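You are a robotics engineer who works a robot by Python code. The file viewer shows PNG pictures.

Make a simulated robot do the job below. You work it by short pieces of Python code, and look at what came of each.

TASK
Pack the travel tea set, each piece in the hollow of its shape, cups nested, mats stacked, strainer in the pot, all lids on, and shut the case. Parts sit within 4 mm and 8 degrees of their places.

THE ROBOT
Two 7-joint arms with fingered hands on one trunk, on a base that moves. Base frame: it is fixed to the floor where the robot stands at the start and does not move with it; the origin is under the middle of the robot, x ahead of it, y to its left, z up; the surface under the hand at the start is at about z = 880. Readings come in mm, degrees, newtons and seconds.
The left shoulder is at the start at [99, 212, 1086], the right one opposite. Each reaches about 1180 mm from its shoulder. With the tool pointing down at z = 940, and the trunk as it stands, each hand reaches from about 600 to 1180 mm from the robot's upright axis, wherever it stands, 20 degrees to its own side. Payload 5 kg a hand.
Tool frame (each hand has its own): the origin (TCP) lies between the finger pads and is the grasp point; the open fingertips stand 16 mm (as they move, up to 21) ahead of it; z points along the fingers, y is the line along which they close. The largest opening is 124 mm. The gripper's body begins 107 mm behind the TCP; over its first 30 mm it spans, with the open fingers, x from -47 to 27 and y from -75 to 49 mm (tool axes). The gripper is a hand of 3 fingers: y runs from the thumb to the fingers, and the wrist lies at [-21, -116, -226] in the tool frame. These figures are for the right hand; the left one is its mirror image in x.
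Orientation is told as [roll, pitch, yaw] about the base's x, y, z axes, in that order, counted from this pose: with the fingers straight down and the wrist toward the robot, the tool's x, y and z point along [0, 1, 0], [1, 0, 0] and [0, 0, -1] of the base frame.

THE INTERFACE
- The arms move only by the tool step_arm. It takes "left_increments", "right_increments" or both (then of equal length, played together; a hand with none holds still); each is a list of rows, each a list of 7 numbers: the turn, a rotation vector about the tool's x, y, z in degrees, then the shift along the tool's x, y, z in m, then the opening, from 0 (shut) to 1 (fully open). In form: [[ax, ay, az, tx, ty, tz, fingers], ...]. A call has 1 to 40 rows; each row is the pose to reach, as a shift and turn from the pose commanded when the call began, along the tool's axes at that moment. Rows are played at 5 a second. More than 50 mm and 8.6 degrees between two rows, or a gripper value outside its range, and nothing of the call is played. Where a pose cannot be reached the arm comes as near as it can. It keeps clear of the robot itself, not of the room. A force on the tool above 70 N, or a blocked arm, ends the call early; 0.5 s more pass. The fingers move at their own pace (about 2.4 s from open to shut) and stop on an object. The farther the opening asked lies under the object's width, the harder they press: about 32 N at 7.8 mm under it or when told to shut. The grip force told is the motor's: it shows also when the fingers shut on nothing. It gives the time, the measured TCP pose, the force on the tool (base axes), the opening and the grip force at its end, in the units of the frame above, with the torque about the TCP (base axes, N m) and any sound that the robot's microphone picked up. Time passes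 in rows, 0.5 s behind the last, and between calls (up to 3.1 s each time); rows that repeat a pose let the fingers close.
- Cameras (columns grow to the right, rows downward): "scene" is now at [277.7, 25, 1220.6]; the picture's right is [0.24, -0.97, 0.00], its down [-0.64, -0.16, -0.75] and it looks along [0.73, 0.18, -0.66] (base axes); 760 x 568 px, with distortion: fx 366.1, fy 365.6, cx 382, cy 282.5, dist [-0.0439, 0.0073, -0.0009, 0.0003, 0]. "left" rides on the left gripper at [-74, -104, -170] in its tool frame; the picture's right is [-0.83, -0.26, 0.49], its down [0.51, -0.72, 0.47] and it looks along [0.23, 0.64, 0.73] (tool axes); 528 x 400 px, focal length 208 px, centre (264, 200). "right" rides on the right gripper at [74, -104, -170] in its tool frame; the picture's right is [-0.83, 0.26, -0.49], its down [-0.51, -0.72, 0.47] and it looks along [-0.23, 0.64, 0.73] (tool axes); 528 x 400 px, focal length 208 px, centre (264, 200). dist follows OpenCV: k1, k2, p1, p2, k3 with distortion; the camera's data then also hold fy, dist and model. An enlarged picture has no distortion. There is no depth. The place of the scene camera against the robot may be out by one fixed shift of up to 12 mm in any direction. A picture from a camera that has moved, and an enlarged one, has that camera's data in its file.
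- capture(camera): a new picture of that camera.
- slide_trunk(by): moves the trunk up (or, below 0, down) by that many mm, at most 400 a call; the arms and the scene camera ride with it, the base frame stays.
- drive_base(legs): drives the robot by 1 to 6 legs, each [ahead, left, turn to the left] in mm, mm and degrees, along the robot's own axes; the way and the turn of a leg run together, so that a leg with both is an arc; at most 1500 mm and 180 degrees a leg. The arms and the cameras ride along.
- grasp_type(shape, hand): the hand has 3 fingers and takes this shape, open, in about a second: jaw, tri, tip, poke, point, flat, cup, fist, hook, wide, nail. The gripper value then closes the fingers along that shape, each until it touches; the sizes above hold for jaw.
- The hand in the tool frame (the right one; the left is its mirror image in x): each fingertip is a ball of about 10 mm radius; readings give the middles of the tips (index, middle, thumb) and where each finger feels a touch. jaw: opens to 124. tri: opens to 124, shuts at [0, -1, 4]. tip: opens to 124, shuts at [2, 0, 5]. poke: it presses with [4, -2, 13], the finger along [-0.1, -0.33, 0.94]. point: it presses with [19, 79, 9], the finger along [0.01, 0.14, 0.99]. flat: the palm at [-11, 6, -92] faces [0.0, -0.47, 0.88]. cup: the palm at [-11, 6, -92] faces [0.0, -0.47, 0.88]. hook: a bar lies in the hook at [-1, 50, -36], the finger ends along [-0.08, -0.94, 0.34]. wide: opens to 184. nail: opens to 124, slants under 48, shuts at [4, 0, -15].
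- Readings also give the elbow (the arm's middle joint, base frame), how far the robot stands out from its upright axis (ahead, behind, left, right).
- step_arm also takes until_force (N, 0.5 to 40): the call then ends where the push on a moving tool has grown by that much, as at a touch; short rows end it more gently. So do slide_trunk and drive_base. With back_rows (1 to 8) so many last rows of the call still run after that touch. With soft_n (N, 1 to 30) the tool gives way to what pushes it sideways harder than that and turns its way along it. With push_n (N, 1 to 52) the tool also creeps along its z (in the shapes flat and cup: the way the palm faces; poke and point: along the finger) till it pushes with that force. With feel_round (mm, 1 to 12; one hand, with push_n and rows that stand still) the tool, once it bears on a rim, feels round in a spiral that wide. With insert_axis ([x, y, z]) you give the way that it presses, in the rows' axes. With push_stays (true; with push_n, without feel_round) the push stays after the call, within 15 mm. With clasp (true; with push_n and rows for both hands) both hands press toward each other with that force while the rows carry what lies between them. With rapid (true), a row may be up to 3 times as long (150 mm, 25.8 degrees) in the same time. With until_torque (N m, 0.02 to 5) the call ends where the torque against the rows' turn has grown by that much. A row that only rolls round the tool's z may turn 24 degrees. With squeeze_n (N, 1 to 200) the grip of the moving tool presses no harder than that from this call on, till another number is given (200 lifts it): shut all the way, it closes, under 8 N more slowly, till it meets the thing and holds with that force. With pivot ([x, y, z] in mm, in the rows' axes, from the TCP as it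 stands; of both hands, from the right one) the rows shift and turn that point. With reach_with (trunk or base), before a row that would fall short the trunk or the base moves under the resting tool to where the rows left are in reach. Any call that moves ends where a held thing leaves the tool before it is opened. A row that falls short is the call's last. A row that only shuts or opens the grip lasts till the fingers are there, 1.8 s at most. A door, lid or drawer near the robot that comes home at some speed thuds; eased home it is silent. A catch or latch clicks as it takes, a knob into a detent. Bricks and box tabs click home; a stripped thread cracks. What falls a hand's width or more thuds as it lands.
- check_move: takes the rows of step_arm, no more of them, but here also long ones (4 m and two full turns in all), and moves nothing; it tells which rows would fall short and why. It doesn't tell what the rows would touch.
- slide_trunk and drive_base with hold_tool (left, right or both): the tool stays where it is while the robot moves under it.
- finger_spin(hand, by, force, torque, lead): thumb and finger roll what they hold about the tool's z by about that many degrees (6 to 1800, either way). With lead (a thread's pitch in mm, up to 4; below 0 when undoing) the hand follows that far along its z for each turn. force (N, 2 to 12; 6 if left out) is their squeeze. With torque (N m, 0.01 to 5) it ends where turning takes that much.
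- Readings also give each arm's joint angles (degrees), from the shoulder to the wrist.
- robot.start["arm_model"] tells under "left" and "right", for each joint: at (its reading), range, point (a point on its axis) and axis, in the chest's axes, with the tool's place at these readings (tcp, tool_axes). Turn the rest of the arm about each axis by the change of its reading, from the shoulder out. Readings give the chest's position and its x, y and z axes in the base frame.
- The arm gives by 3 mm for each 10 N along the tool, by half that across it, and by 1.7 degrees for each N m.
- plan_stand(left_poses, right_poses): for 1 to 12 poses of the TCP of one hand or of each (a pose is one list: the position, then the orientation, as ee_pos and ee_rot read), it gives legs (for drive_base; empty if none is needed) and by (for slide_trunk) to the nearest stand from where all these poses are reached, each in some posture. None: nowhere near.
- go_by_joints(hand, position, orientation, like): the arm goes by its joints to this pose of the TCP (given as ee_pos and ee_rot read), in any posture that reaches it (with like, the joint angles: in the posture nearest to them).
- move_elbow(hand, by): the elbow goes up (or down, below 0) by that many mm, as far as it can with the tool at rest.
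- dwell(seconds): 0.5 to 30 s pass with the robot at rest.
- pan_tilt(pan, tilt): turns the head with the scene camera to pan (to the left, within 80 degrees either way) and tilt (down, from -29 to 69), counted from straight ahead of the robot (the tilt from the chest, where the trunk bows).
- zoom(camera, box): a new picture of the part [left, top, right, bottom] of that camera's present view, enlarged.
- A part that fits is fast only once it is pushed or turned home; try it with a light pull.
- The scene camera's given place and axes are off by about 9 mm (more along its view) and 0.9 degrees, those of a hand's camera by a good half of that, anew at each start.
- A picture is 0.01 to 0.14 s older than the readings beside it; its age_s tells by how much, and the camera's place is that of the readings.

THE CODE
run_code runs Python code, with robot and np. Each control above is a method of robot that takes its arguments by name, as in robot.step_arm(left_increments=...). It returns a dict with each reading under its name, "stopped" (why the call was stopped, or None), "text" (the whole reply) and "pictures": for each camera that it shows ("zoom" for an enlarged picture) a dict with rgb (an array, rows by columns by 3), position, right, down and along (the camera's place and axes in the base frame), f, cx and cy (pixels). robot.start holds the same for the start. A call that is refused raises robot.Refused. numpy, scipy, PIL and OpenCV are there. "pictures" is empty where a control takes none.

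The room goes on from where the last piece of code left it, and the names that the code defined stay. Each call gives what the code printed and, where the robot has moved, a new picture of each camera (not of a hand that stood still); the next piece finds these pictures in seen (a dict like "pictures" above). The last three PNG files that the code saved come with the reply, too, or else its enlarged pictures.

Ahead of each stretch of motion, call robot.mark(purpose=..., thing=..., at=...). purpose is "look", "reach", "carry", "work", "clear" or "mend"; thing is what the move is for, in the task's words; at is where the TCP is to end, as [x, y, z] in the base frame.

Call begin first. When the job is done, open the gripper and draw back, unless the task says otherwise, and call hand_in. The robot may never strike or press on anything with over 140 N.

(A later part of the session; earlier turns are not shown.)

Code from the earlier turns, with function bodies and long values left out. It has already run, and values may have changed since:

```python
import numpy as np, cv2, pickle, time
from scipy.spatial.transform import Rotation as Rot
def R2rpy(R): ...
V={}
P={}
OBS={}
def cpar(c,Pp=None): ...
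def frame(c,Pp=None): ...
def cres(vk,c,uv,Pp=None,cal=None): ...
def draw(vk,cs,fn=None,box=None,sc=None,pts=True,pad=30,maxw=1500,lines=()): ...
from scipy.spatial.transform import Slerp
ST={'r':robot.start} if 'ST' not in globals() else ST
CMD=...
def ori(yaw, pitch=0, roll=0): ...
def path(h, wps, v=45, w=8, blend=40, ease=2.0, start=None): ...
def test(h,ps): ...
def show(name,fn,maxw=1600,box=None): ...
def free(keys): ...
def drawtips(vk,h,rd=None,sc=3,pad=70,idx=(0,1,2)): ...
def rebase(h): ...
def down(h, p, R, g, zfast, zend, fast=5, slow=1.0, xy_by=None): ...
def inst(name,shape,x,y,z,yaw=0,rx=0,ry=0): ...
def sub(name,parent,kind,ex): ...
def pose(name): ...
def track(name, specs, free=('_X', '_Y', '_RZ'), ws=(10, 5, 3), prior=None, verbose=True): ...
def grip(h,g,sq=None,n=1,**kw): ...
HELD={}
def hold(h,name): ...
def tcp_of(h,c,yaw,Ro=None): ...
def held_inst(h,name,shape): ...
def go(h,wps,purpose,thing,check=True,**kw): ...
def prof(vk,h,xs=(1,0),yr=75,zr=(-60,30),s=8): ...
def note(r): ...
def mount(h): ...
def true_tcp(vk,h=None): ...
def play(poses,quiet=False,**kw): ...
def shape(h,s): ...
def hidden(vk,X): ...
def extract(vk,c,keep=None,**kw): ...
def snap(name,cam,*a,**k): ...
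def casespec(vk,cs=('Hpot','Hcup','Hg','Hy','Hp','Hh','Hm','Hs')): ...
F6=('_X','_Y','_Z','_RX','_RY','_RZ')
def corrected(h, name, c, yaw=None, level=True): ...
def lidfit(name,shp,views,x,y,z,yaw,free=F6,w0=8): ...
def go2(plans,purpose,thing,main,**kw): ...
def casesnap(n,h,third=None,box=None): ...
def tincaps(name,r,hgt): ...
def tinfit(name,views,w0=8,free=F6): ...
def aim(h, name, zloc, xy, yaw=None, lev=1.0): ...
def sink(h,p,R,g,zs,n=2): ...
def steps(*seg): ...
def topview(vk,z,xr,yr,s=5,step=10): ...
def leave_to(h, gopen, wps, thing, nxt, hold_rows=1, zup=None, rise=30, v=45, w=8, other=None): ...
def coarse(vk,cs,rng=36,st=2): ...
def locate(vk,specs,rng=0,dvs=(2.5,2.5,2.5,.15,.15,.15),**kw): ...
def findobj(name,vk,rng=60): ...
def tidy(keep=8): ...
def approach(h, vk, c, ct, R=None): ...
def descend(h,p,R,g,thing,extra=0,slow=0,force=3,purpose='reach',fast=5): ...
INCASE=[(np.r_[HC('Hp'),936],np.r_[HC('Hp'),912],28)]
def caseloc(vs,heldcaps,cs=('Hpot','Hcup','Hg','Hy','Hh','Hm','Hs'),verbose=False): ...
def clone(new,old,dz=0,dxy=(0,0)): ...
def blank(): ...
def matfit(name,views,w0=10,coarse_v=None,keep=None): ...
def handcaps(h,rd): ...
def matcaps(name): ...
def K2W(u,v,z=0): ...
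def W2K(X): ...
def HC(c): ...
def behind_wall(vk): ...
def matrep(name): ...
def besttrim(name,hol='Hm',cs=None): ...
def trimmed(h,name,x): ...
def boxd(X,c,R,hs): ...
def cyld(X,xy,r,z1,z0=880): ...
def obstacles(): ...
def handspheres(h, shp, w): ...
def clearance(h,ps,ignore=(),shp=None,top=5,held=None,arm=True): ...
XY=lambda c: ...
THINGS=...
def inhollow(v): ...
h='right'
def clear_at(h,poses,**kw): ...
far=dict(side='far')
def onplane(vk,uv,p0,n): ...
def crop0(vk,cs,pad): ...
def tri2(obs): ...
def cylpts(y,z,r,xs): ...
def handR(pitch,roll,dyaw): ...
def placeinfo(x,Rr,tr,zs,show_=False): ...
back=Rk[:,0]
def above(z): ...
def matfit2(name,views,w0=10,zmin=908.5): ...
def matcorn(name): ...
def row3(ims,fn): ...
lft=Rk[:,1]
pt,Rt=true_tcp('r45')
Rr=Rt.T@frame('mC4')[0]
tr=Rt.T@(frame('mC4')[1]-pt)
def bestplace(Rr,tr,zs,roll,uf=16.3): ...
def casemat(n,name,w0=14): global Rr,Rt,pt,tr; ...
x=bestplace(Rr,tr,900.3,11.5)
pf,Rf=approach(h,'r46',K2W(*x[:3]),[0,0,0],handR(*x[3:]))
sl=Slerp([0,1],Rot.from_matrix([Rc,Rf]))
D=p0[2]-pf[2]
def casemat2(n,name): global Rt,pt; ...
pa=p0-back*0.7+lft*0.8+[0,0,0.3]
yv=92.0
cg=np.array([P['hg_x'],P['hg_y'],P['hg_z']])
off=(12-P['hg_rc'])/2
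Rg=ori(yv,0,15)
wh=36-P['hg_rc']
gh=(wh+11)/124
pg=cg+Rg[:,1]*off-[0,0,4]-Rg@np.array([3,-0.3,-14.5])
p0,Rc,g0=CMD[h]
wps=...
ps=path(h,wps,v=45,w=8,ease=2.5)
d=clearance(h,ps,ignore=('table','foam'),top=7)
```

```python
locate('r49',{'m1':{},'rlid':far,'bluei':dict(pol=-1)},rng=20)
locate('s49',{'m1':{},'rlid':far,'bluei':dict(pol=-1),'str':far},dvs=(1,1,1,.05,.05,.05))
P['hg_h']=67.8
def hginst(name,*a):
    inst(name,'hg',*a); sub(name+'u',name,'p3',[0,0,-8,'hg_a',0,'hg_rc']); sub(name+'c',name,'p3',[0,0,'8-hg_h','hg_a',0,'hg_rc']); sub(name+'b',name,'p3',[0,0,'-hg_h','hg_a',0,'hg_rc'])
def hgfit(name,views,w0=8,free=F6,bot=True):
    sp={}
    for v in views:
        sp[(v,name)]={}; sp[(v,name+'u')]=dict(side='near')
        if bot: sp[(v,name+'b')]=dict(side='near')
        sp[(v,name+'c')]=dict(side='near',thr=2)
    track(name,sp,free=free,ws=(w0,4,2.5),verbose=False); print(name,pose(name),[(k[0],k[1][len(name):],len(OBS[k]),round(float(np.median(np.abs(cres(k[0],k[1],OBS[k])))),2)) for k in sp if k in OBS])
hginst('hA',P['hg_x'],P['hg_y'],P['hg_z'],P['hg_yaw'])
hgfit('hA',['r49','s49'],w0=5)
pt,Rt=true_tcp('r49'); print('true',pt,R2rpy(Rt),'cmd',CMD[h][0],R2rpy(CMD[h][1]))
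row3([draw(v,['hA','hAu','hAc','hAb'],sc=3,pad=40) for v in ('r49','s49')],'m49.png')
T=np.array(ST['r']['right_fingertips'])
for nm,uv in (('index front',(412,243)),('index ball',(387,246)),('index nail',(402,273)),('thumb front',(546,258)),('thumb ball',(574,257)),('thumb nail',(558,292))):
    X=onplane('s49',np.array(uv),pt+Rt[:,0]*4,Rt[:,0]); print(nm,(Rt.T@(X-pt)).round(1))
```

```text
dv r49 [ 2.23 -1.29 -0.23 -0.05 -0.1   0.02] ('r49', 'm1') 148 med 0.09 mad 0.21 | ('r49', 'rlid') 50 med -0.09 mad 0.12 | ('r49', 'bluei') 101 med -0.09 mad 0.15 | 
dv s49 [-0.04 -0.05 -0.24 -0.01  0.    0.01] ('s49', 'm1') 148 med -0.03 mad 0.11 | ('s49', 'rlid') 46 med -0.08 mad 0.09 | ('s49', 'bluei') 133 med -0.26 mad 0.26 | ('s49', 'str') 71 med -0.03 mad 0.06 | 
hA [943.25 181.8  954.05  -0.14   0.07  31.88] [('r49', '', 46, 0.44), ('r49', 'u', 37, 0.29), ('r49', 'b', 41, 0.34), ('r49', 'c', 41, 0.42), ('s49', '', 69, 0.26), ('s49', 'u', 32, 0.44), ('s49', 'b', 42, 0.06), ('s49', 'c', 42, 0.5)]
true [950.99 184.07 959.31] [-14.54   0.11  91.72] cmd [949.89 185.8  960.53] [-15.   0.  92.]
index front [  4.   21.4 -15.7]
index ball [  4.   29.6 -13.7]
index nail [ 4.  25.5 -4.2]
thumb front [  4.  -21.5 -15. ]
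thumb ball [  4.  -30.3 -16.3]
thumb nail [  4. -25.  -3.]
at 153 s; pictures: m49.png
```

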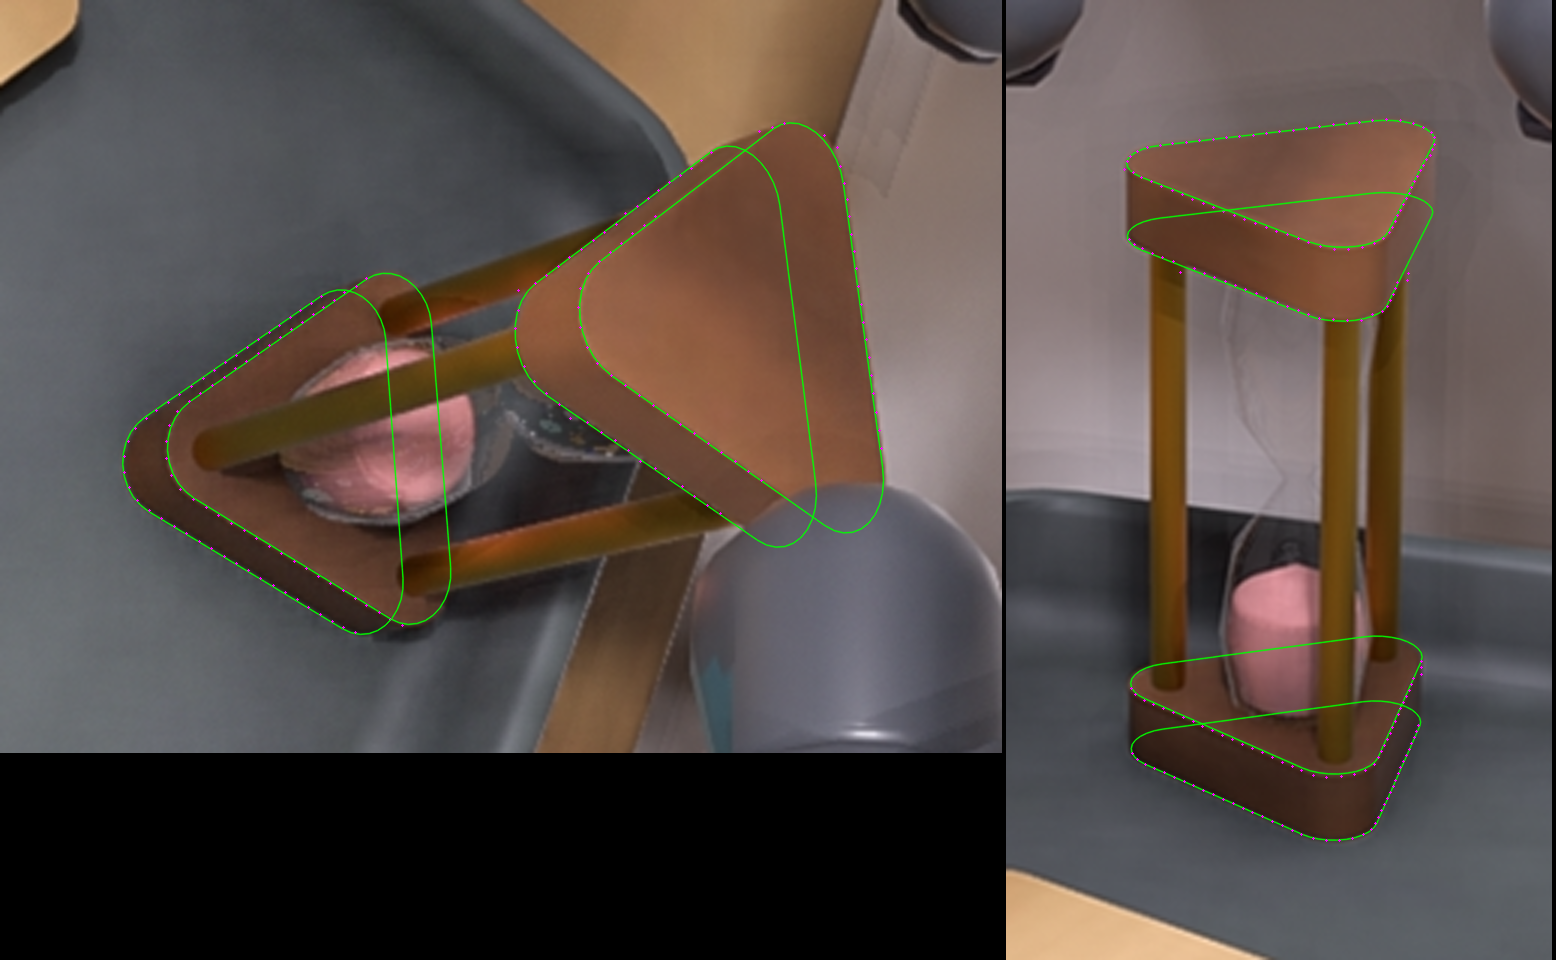

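```python
yv=P['hA_RZ']+60; R=ori(yv,0,14.6)
cg=np.array([P['hA_X'],P['hA_Y'],950.1])+R[:,1]*3.5
p,R=approach(h,'r49',cg,[4.0,-0.2,-15.2],R)
r=descend(h,p,R,gh,'hourglass',force=2.5)
snap('r50','right',[20,60,380,400],4)
locate('r50',{'m1':{},'rlid':far,'bluei':dict(pol=-1)},rng=20,verbose=False)
pt,Rt=true_tcp('r50'); e=Rt.T@(cg-pt); print('grip point in tool',e)
if not r['stopped'] and abs(e[0]-4)<1.2 and abs(e[1])<1.5 and abs(e[2]+15.2)<1.5:
    grip(h,0,8)
    snap('r50','right',[20,60,380,400],4); locate('r50',{'m1':{},'rlid':far,'bluei':dict(pol=-1)},rng=20,verbose=False)
snap('s50','scene',[300,110,480,250],6); locate('s50',{'m1':{},'rlid':far,'bluei':dict(pol=-1),'str':far},dvs=(1,1,1,.05,.05,.05),verbose=False)
hginst('hB',*pose('hA')[:3],P['hA_RZ']); hgfit('hB',['r50','s50'],w0=7)
row3([draw(v,['hB','hBu','hBc','hBb'],sc=2,pad=90) for v in ('r50','s50')],'m50.png')
```

```text
t=155.1 stop=None | right pos [951.8 186.3 936.4] rot [-14.7   0.   92.2] F [0.2 1.4 0.6] T [0.01 0.   0.  ] w 41.8 gf 0.0
    right_fingertips: [[4.9, 31.2, -14.8], [-12.7, -3.7, -56.5], [3.2, -32.1, -16.4]]
    right joints allow a turn about the tool's z of: [170.0, -20.0]
    off cmd [ 2.08 -1.17 -1.22] [-0.13  0.35  0.04]
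grip point in tool [  4.29  -1.01 -14.81]
t=156.6 stop=None | right pos [951.7 186.6 936.4] rot [-14.7   0.   92.2] F [-0.4  0.4 -0.2] T [ 0.03  0.   -0.01] w 26.1 gf 7.9
    left_mean force: [-0.12, -0.28, -0.14]
    right_mean force: [0.28, 0.03, 0.34]
    right_fingertips: [[4.8, 21.6, -15.1], [-12.6, -4.5, -63.5], [2.8, -25.1, -16.9]]
    right_touch: [[5.6, 15.0, -15.1], -, [3.1, -16.4, -17.6]]
    right joints allow a turn about the tool's z of: [170.0, -20.0]
    off cmd [ 1.98 -0.87 -1.22] [-0.13  0.35  0.04]
hB [942.64 181.87 954.38  -1.26   0.37  32.48] [('r50', '', 30, 0.42), ('r50', 'u', 22, 0.25), ('r50', 'b', 41, 0.21), ('r50', 'c', 41, 0.42), ('s50', '', 48, 0.33), ('s50', 'u', 29, 0.4), ('s50', 'b', 42, 0.18), ('s50', 'c', 42, 0.33)]
at 157 s; pictures: scene, right, m50.png
```

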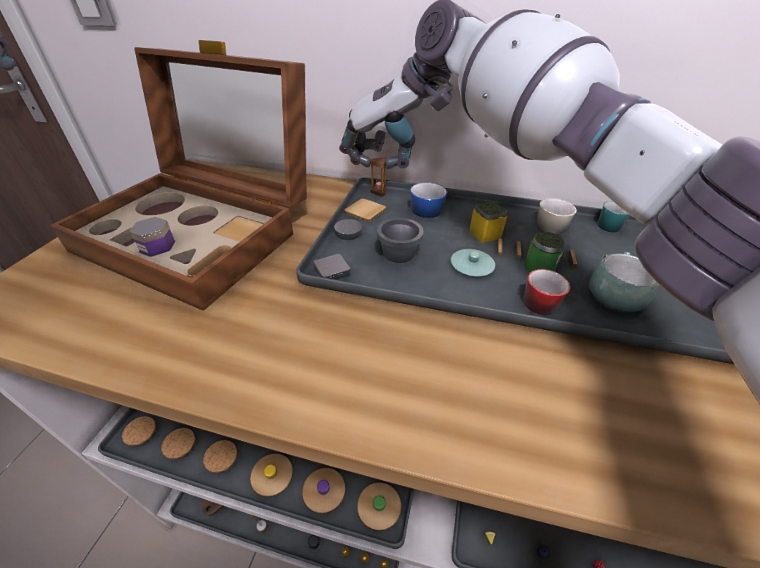

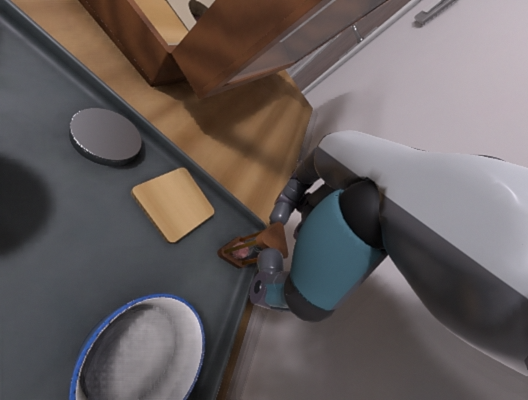

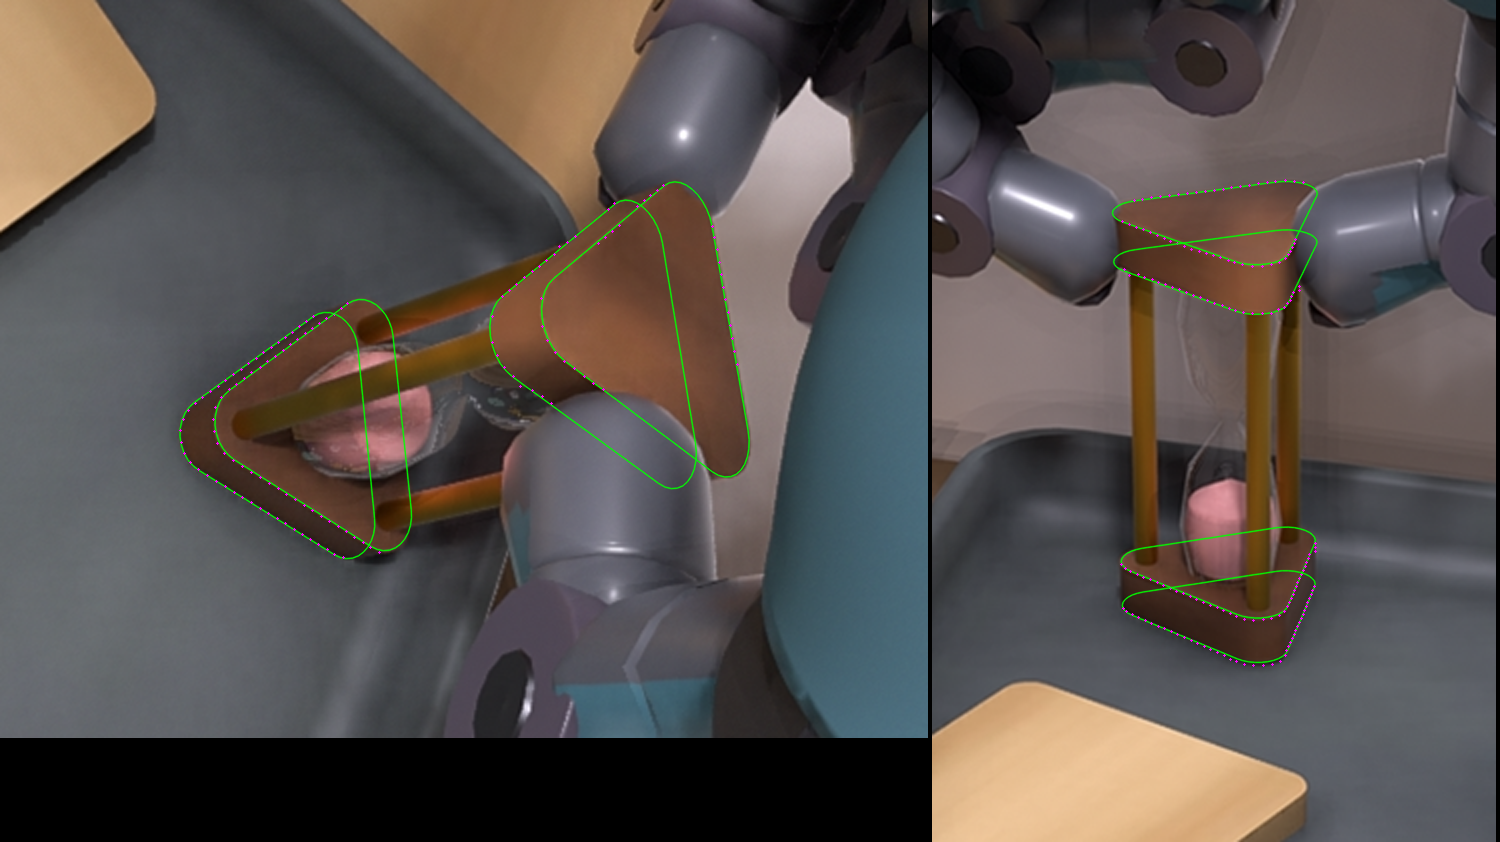

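```python
pt,Rt=true_tcp('r50'); Rr=Rt.T@frame('hB')[0]; tr=Rt.T@(frame('hB')[1]-pt); HELD[h]=(Rr,tr)
THINGS.pop('hg',None)
hs=[[*(tr+Rr@[0,0,-z]),19] for z in (15,35,49)]+[[*(tr+Rr@[13*np.cos(a),13*np.sin(a),-63]),5] for a in np.radians([60,180,300])]
yh=P['K_RZ']+60.07
ph,Rp=tcp_of(h,np.r_[HC('Hh'),907.6+5+67.8],yh); print(ph,R2rpy(Rp))
p0,Rc,g=CMD[h]
wps=[(np.r_[p0[:2]+[-4,0],1005],Rc,0,35),(np.array([715,185,1020]),ori(100,0,14.6),0,80),(np.r_[ph[:2]+[2,-12],1008],Rp,0,30),(ph,Rp,0)]
ps=path(h,wps,v=42,w=8,ease=4)
d=clearance(h,ps,ignore=('table',),top=7,held=hs); clear_at(h,[(ph,Rp,26/124),(ph-[0,0,24],Rp,26/124),(ph-[0,0,24],Rp,40/124),(ph-[0,0,24],Rp,40/124)])
def hgcaps(name):
    Ro,to=frame(name); return [(to+Ro@[0,0,-8],to+Ro@[0,0,-60],19)]
def casehg(n,name,w0=12,bot=True):
    global pt,Rt,Rr,tr
    casesnap(n,'right',[330,100,500,250]); vs=['r%d'%n,'s%d'%n,'l%d'%n]
    held_inst('right',name,'hg'); q=pose(name); hginst(name,*q[:3],q[5],q[3],q[4])
    caseloc(vs,hgcaps(name),cs=('Hpot','Hcup','Hg','Hy','Hh'))
    for v in vs: V[v]['caps']=handcaps('right',ST['r'])+INCASE[:1]
    hgfit(name,vs,w0=w0,bot=bot)
    pt,Rt=true_tcp(vs[0]); Ro,to=frame(name); Rr=Rt.T@Ro; tr=Rt.T@(to-pt); HELD['right']=(Rr,tr)
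    print('top K',W2K(to),'bottom K',W2K(to+Ro@[0,0,-67.8]),'yaw',P[name+'_RZ']-yh,'in tool',tr)
    row3([draw(v,[name,name+'u',name+'c',name+'b','Hh'],sc=2,pad=50) for v in vs],'m%d.png'%n)
if test(h,ps) and d>1:
    robot.mark(purpose='carry',thing='hourglass',at=[float(a) for a in ph-[0,0,24]])
    r=play({h:ps})
    casehg(51,'hC')
```

```text
[637.81 408.79 962.94] [-15.1   -1.08 108.53]
clear: rimB 3 r1 (16, -6, 28) | foam 5 r17 (16, -6, 28) | ptin 13 r17 (16, -6, 28) | wall 15 r1 (-21, -116, -226) | caselid 25 r6 (-6, 55, -48) | wallF 28 r17 (16, -6, 28) | rimL 28 r1 (16, -6, 28)
clear: ptin -1 r4 (0, 30, -14) | wallF 23 r4 (6, 49, -20) | wallR 30 r4 (8, -55, -24) | foam 34 r4 (0, -25, -5) | table 59 r4 (0, -25, -5)
17 rows: every row is in reach
t=160.6 stop=None | right pos [638.8 407.9 963.4] rot [-15.1  -1.1 108.6] F [-0.2  0.7  0. ] T [0.01 0.01 0.  ] w 25.3 gf 8.0
    right_fingertips: [[4.8, 21.6, -15.1], [-13.4, -4.3, -70.9], [3.0, -25.1, -15.9]]
    right_touch: [[4.5, 14.7, -14.4], -, [3.0, -16.0, -16.1]]
    right joints allow a turn about the tool's z of: [150.0, -70.0]
    off cmd [ 0.99 -0.89  0.46] [0.02 0.01 0.07]
r51 [ 1.57 -0.11  0.51 -0.13 -0.07 -0.09] 284 mad 0.37
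s51 [-0.05  0.13  0.19  0.02 -0.01 -0.  ] 673 mad 0.15
l51 [-0.75 -0.83 -0.19  0.06 -0.03 -0.06] 603 mad 0.15
hC [631.99 401.28 980.13   0.69   0.05  49.73] [('r51', '', 32, 0.74), ('r51', 'u', 28, 0.41), ('r51', 'b', 39, 0.33), ('r51', 'c', 38, 0.19), ('s51', '', 40, 0.38), ('s51', 'u', 29, 0.97), ('s51', 'b', 42, 0.24), ('s51', 'c', 42, 0.35), ('l51', 'b', 11, 0.76), ('l51', 'c', 8, 0.53)]
top K [-49.19 -72.02 980.13] bottom K [-49.41 -71.24 912.33] yaw 0.8977629383055685 in tool [  3.2   -4.45 -18.4 ]
at 161 s; pictures: scene, right, m51.png
```

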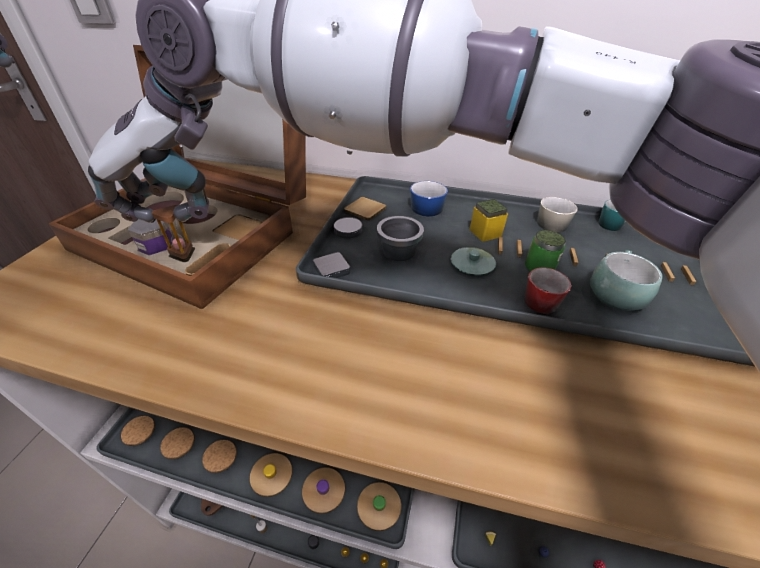

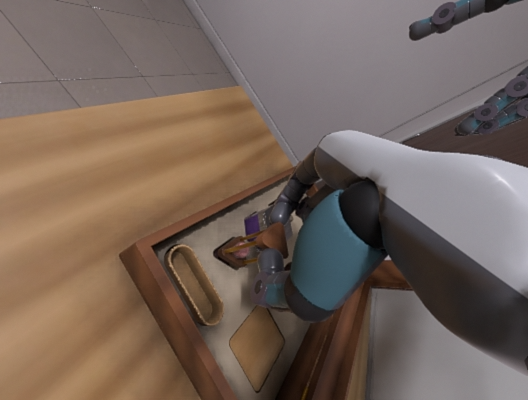

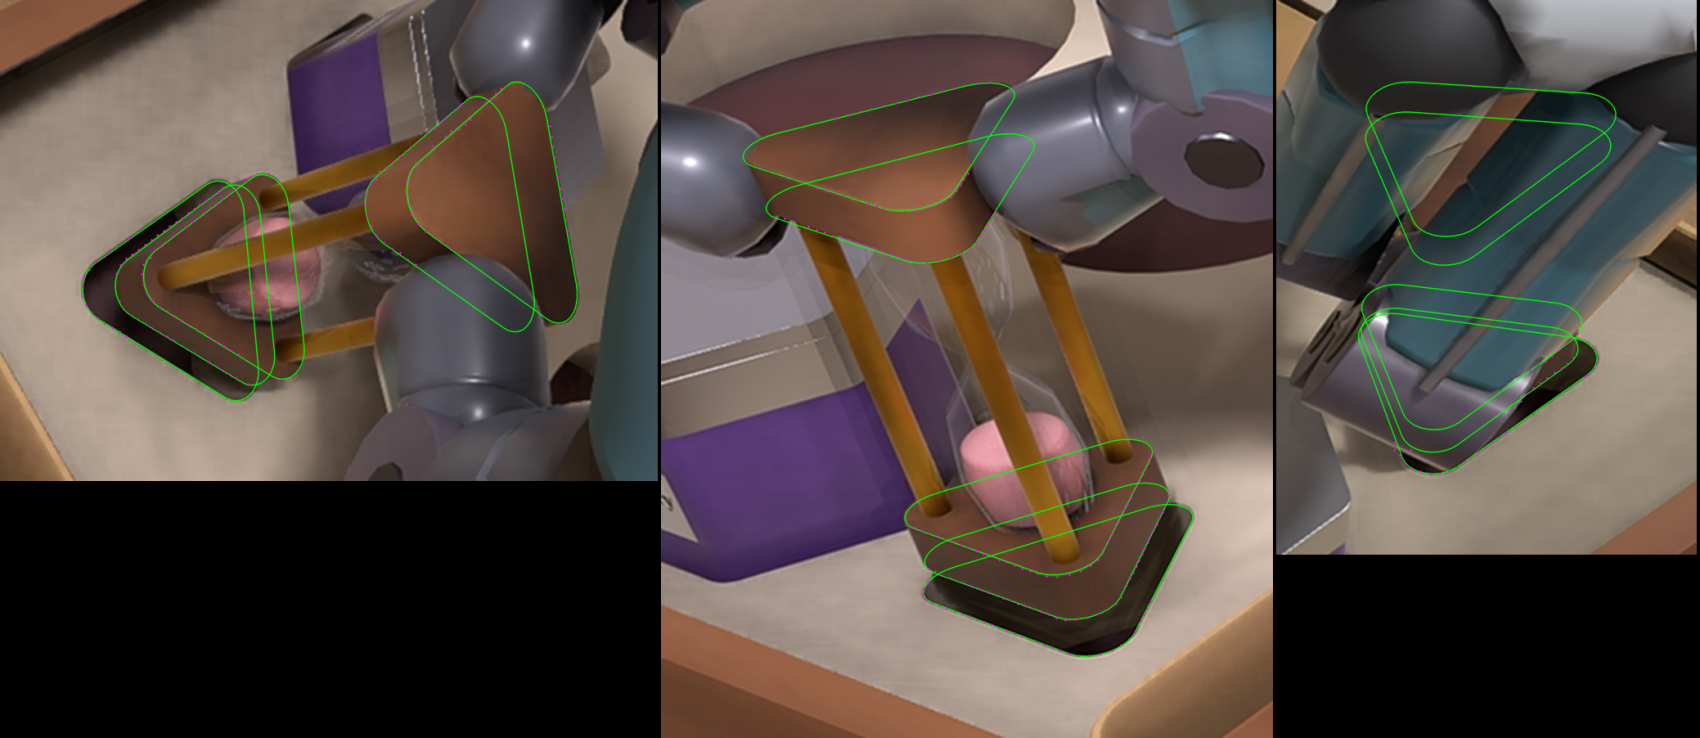

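```python
p,R,zb=aim(h,'hC',-67.8,HC('Hh'),yaw=yh+0.2,lev=0.5)
zs=steps((2,2),(8,1.5),(21,3.3),(25.5,1.1))
robot.mark(purpose='carry',thing='hourglass',at=[float(a) for a in p-[0,0,23.7]])
r=play({h:sink(h,p,R,0,zs)},until_force=2.5)
casehg(52,'hD',w0=8,bot=False)
```

```text
t=162.1 stop=stopped in row 5 (right hand): the force on the tool changed by as much as was asked; the commanded pose now lies on the row's line, as far along as the tool got | right pos [638.5 409.9 958.5] rot [-15.1  -0.7 107.7] F [ 0.6 -0.5  0.5] T [ 0.   -0.01 -0.02] w 25.2 gf 8.5
    right_fingertips: [[4.8, 21.6, -15.1], [-13.4, -4.3, -70.9], [3.0, -25.1, -15.9]]
    right_touch: [[3.9, 15.0, -15.0], -, [3.4, -15.8, -16.1]]
    right joints allow a turn about the tool's z of: [150.0, -70.0]
    stopped in row 5 (right hand): the force on the tool changed by as much as was asked; the commanded pose now lies on the row's line, as far along as the tool got
    off cmd [1.3  1.56 0.  ] [-0.02 -0.09 -0.14]
r52 [-0.01 -1.65 -0.3  -0.02 -0.07 -0.06] 282 mad 0.14
s52 [-0.08  0.02  0.13  0.   -0.01  0.  ] 670 mad 0.14
l52 [-0.75 -0.76 -0.16  0.07 -0.03 -0.06] 586 mad 0.15
hD [631.37 402.06 975.96   0.2   -0.4   48.7 ] [('r52', '', 33, 0.5), ('r52', 'u', 27, 0.31), ('r52', 'c', 39, 0.24), ('s52', '', 44, 0.29), ('s52', 'u', 28, 0.65), ('s52', 'c', 42, 0.34), ('l52', 'c', 9, 0.55)]
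top K [-49.95 -71.38 975.96] bottom K [-49.53 -71.05 908.16] yaw -0.12961457802537524 in tool [  3.49  -4.89 -19.45]
at 162 s; pictures: scene, right, m52.png
```

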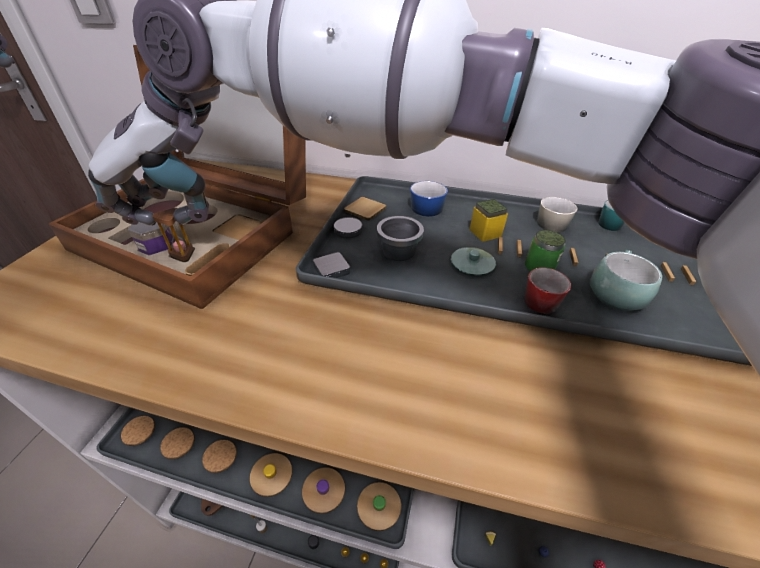

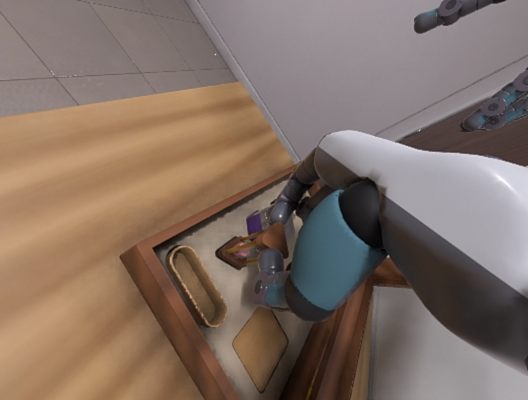

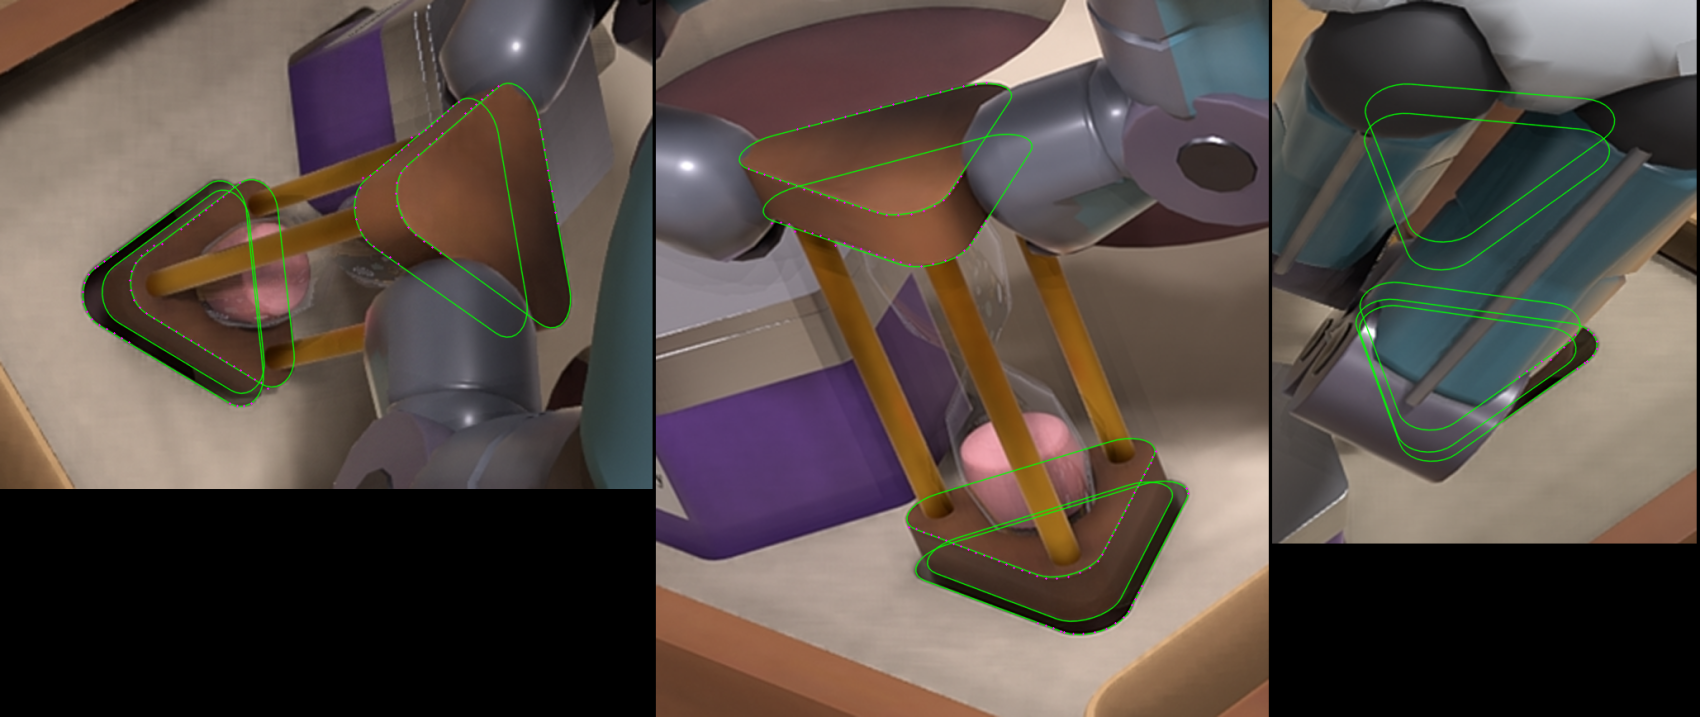

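```python
p,R,zb=aim(h,'hD',-67.8,K2W(-50.1,-72.3)[:2],yaw=yh,lev=0)
zs=[-0.3,0.4]+[0.4+z for z in steps((3,1),(17,3.3),(21.5,1.1))]
r=play({h:sink(h,p,R,0,zs,n=1)},until_force=2.5)
casehg(53,'hE',w0=8,bot=False)
```

```text
t=163.7 stop=stopped in row 6 (right hand): the force on the tool changed by as much as was asked; the commanded pose now lies on the row's line, as far along as the tool got | right pos [637.5 407.2 957.7] rot [-15.1  -0.7 107.7] F [0.3 0.8 0.1] T [0.04 0.04 0.  ] w 25.3 gf 7.9
    right_fingertips: [[4.8, 21.6, -15.1], [-13.4, -4.3, -70.9], [3.0, -25.1, -15.9]]
    right_touch: [[4.8, 15.0, -15.4], -, [4.2, -15.6, -16.0]]
    right joints allow a turn about the tool's z of: [150.0, -70.0]
    stopped in row 6 (right hand): the force on the tool changed by as much as was asked; the commanded pose now lies on the row's line, as far along as the tool got
    off cmd [ 1.12 -0.05  0.  ] [-0.02 -0.09 -0.27]
r53 [ 0.8  -1.31 -0.03  0.01 -0.03 -0.02] 272 mad 0.07
s53 [ 0.05  0.05  0.13  0.01 -0.01 -0.  ] 661 mad 0.13
l53 [-0.76 -0.93 -0.29  0.05 -0.04 -0.05] 593 mad 0.15
hE [630.41 399.96 975.53   1.3   -1.44  48.66] [('r53', '', 31, 0.43), ('r53', 'u', 25, 0.32), ('r53', 'c', 39, 0.27), ('s53', '', 47, 0.44), ('s53', 'u', 28, 0.39), ('s53', 'c', 42, 0.26), ('l53', 'c', 4, 1.04)]
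top K [-50.49 -73.63 975.53] bottom K [-49.12 -71.79 907.76] yaw -0.17114960700121884 in tool [  3.49  -4.93 -19.29]
at 164 s; pictures: scene, m53.png
```

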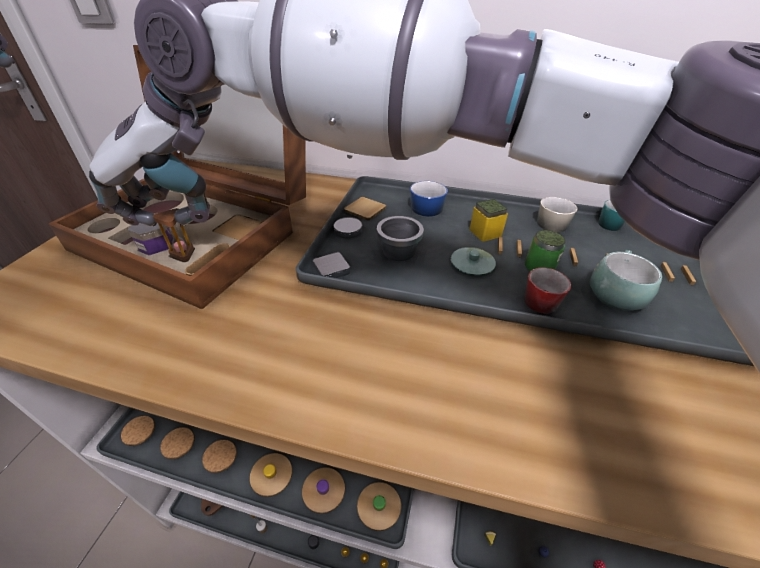

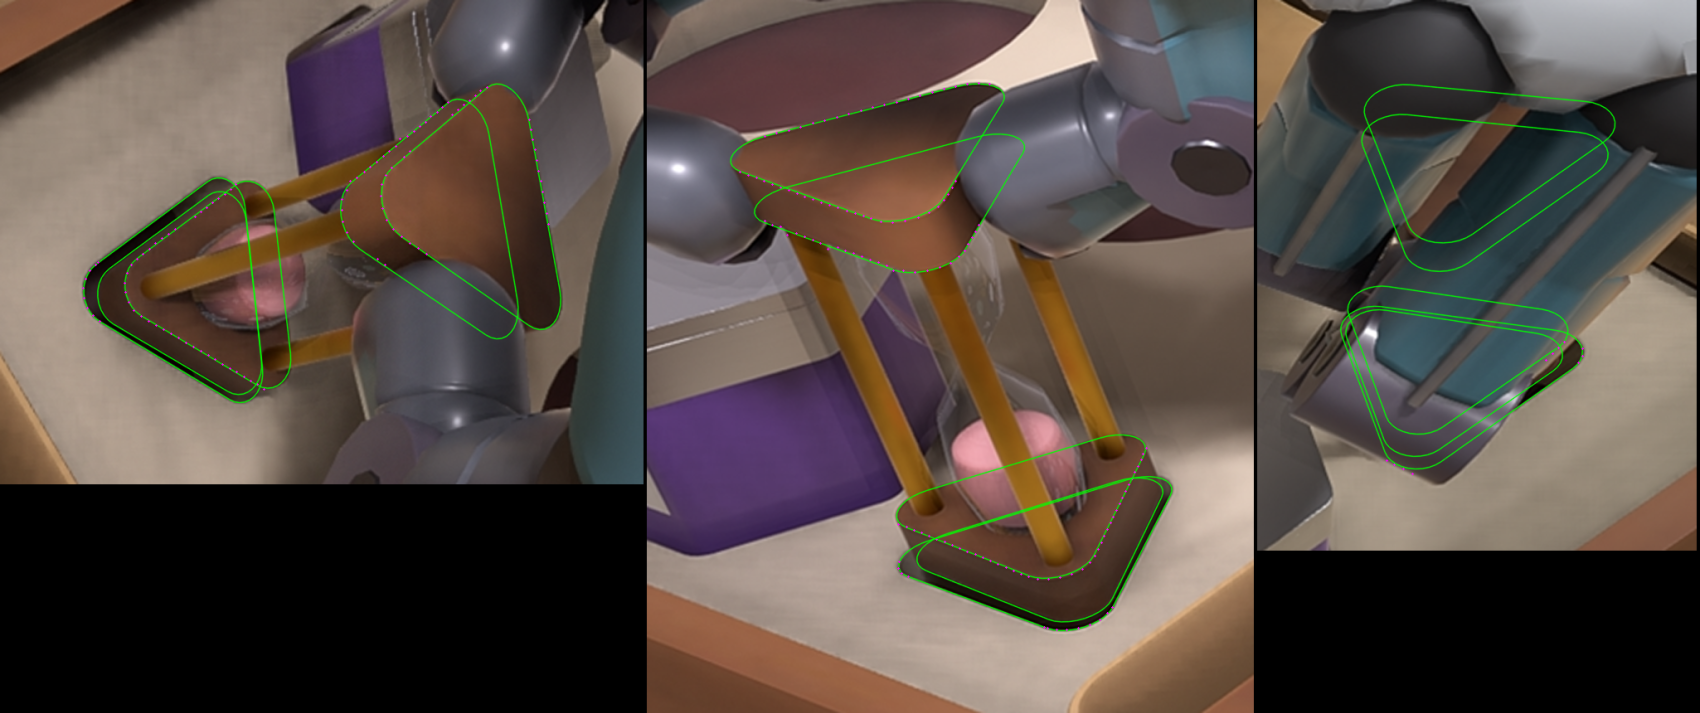

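```python
c=K2W(-50,-72,908); pts=[c+np.array([a,b,z]) for a in (-22,22) for b in (-22,22) for z in (-2,14)]
snap('s54','scene',around=pts,k=6,pad=2); snap('r54','right',around=pts,k=6,pad=2); snap('l54','left',around=pts,k=6,pad=2)
for a,b in (('s54','s53'),('r54','r53'),('l54','l53')): V[a]['dv']=V[b]['dv'].copy()
def crop(v,sc):
    return cv2.resize(V[v]['rgb'],None,fx=sc,fy=sc,interpolation=cv2.INTER_CUBIC)
def bright(im,g=0.65): return (255*(im/255.)**g).astype(np.uint8)
row3([bright(crop('s54',3.2)),bright(crop('r54',2.6))],'o1.png')
print(V['s54']['rgb'].shape,V['r54']['rgb'].shape)
row3([draw(v,['hEc','hEb','Hh'],sc=4,pad=20,pts=False) for v in ('s54','r54')],'o2.png')
```

```text
(594, 794, 3) (402, 530, 3)
at 164 s; pictures: o1.png, o2.png
```

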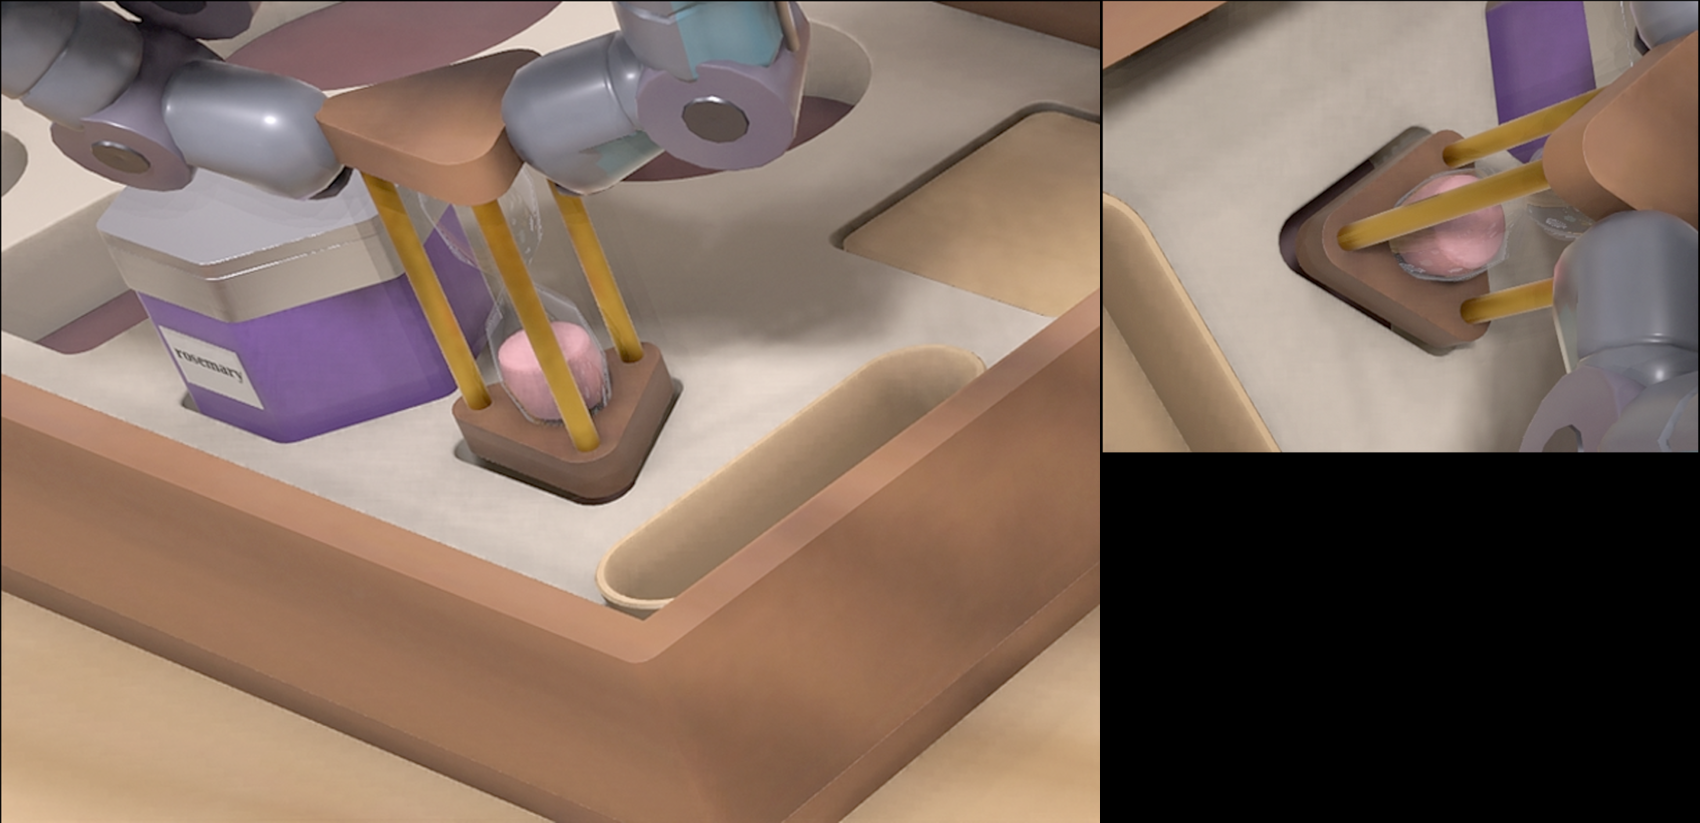

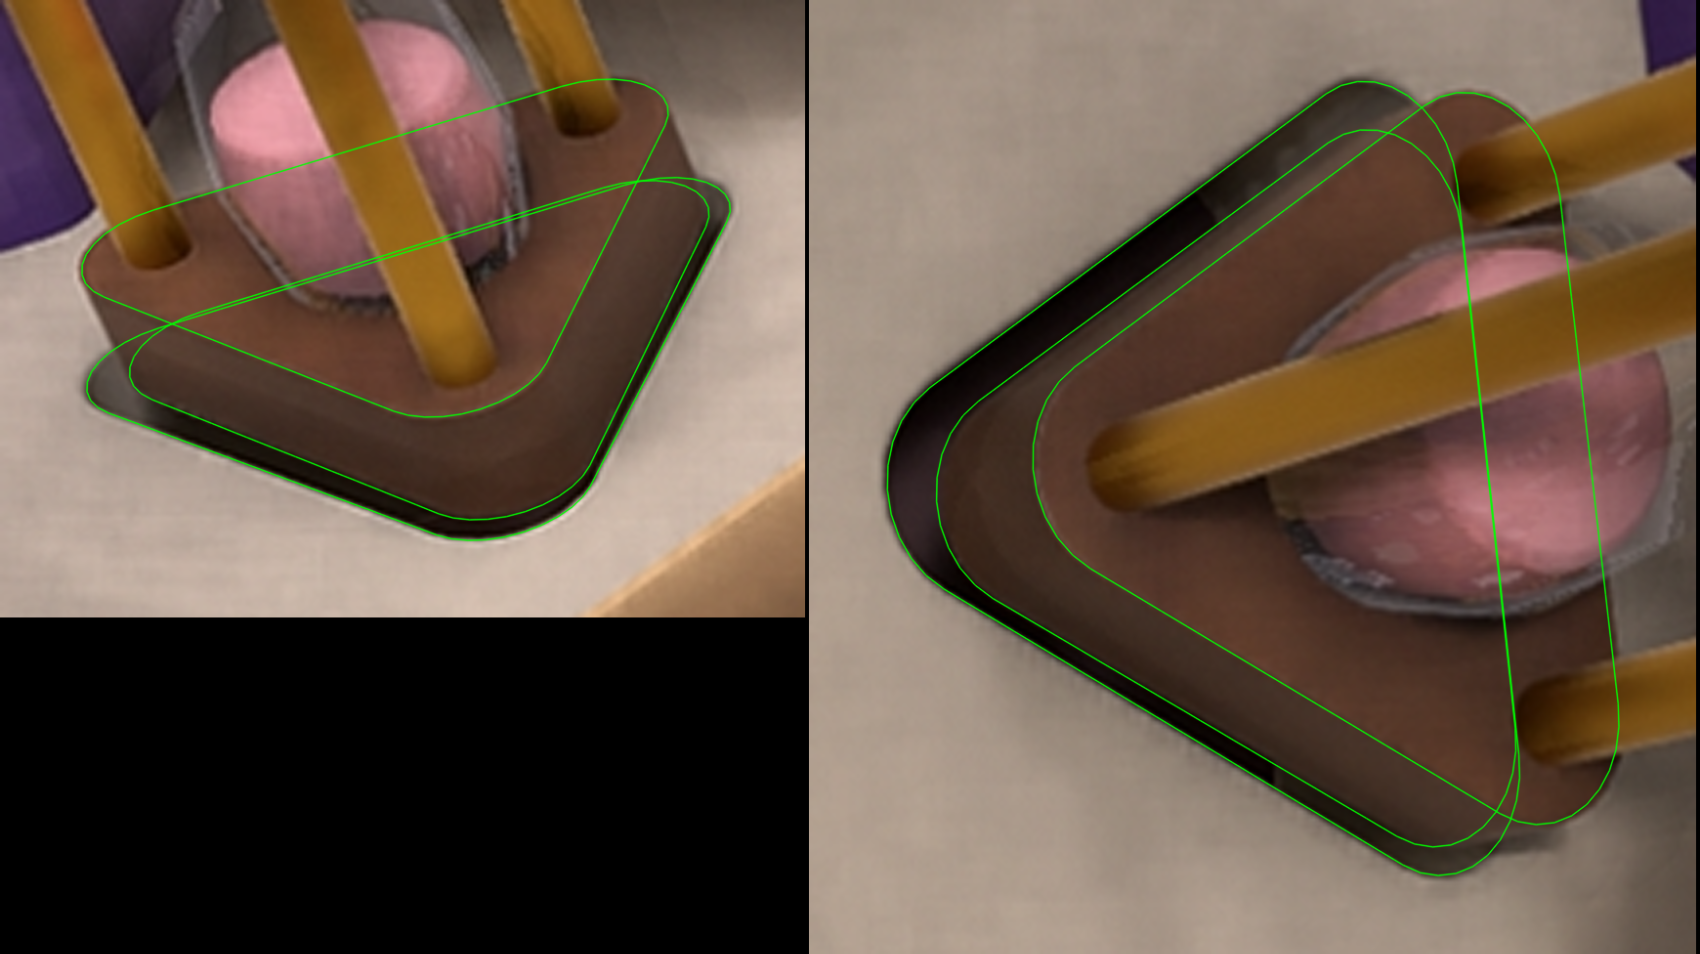

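```python
p0,Rc,g=CMD[h]
robot.mark(purpose='mend',thing='hourglass',at=[float(a) for a in p0-[0,0,19]])
r=play({h:[(p0+[0,0,1.5],Rc,0),(p0-back*0.6+[0,0,2.5],Rc,0)]})
casehg(55,'hF',w0=8,bot=True)
```

```text
t=164.4 stop=None | right pos [637.3 407.5 959.4] rot [-15.1  -0.7 107.7] F [-0.1  0.5 -0.6] T [ 0.01  0.03 -0.01] w 25.2 gf 8.0
    right_fingertips: [[4.8, 21.6, -15.1], [-13.4, -4.3, -70.9], [3.0, -25.1, -15.9]]
    right_touch: [[4.0, 14.9, -14.7], -, [3.5, -15.8, -15.8]]
    right joints allow a turn about the tool's z of: [150.0, -70.0]
    off cmd [ 1.51  0.14 -0.8 ] [-0.02 -0.09 -0.27]
r55 [-0.28  0.38  0.58 -0.09 -0.06 -0.01] 276 mad 0.09
s55 [-0.07 -0.01  0.17  0.01 -0.01 -0.  ] 676 mad 0.13
l55 [-0.7  -0.67 -0.25  0.07 -0.04 -0.06] 593 mad 0.16
hF [630.4  400.75 977.04   0.28  -0.21  48.83] [('r55', '', 33, 0.4), ('r55', 'u', 26, 0.51), ('r55', 'b', 41, 0.13), ('r55', 'c', 41, 0.28), ('s55', '', 45, 0.35), ('s55', 'u', 28, 0.63), ('s55', 'b', 41, 0.13), ('s55', 'c', 42, 0.38), ('l55', 'b', 11, 0.26), ('l55', 'c', 8, 0.34)]
top K [-50.64 -72.85 977.04] bottom K [-50.47 -72.48 909.24] yaw -0.005402389730392088 in tool [  3.38  -4.75 -19.02]
at 164 s; pictures: scene, m55.png
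```

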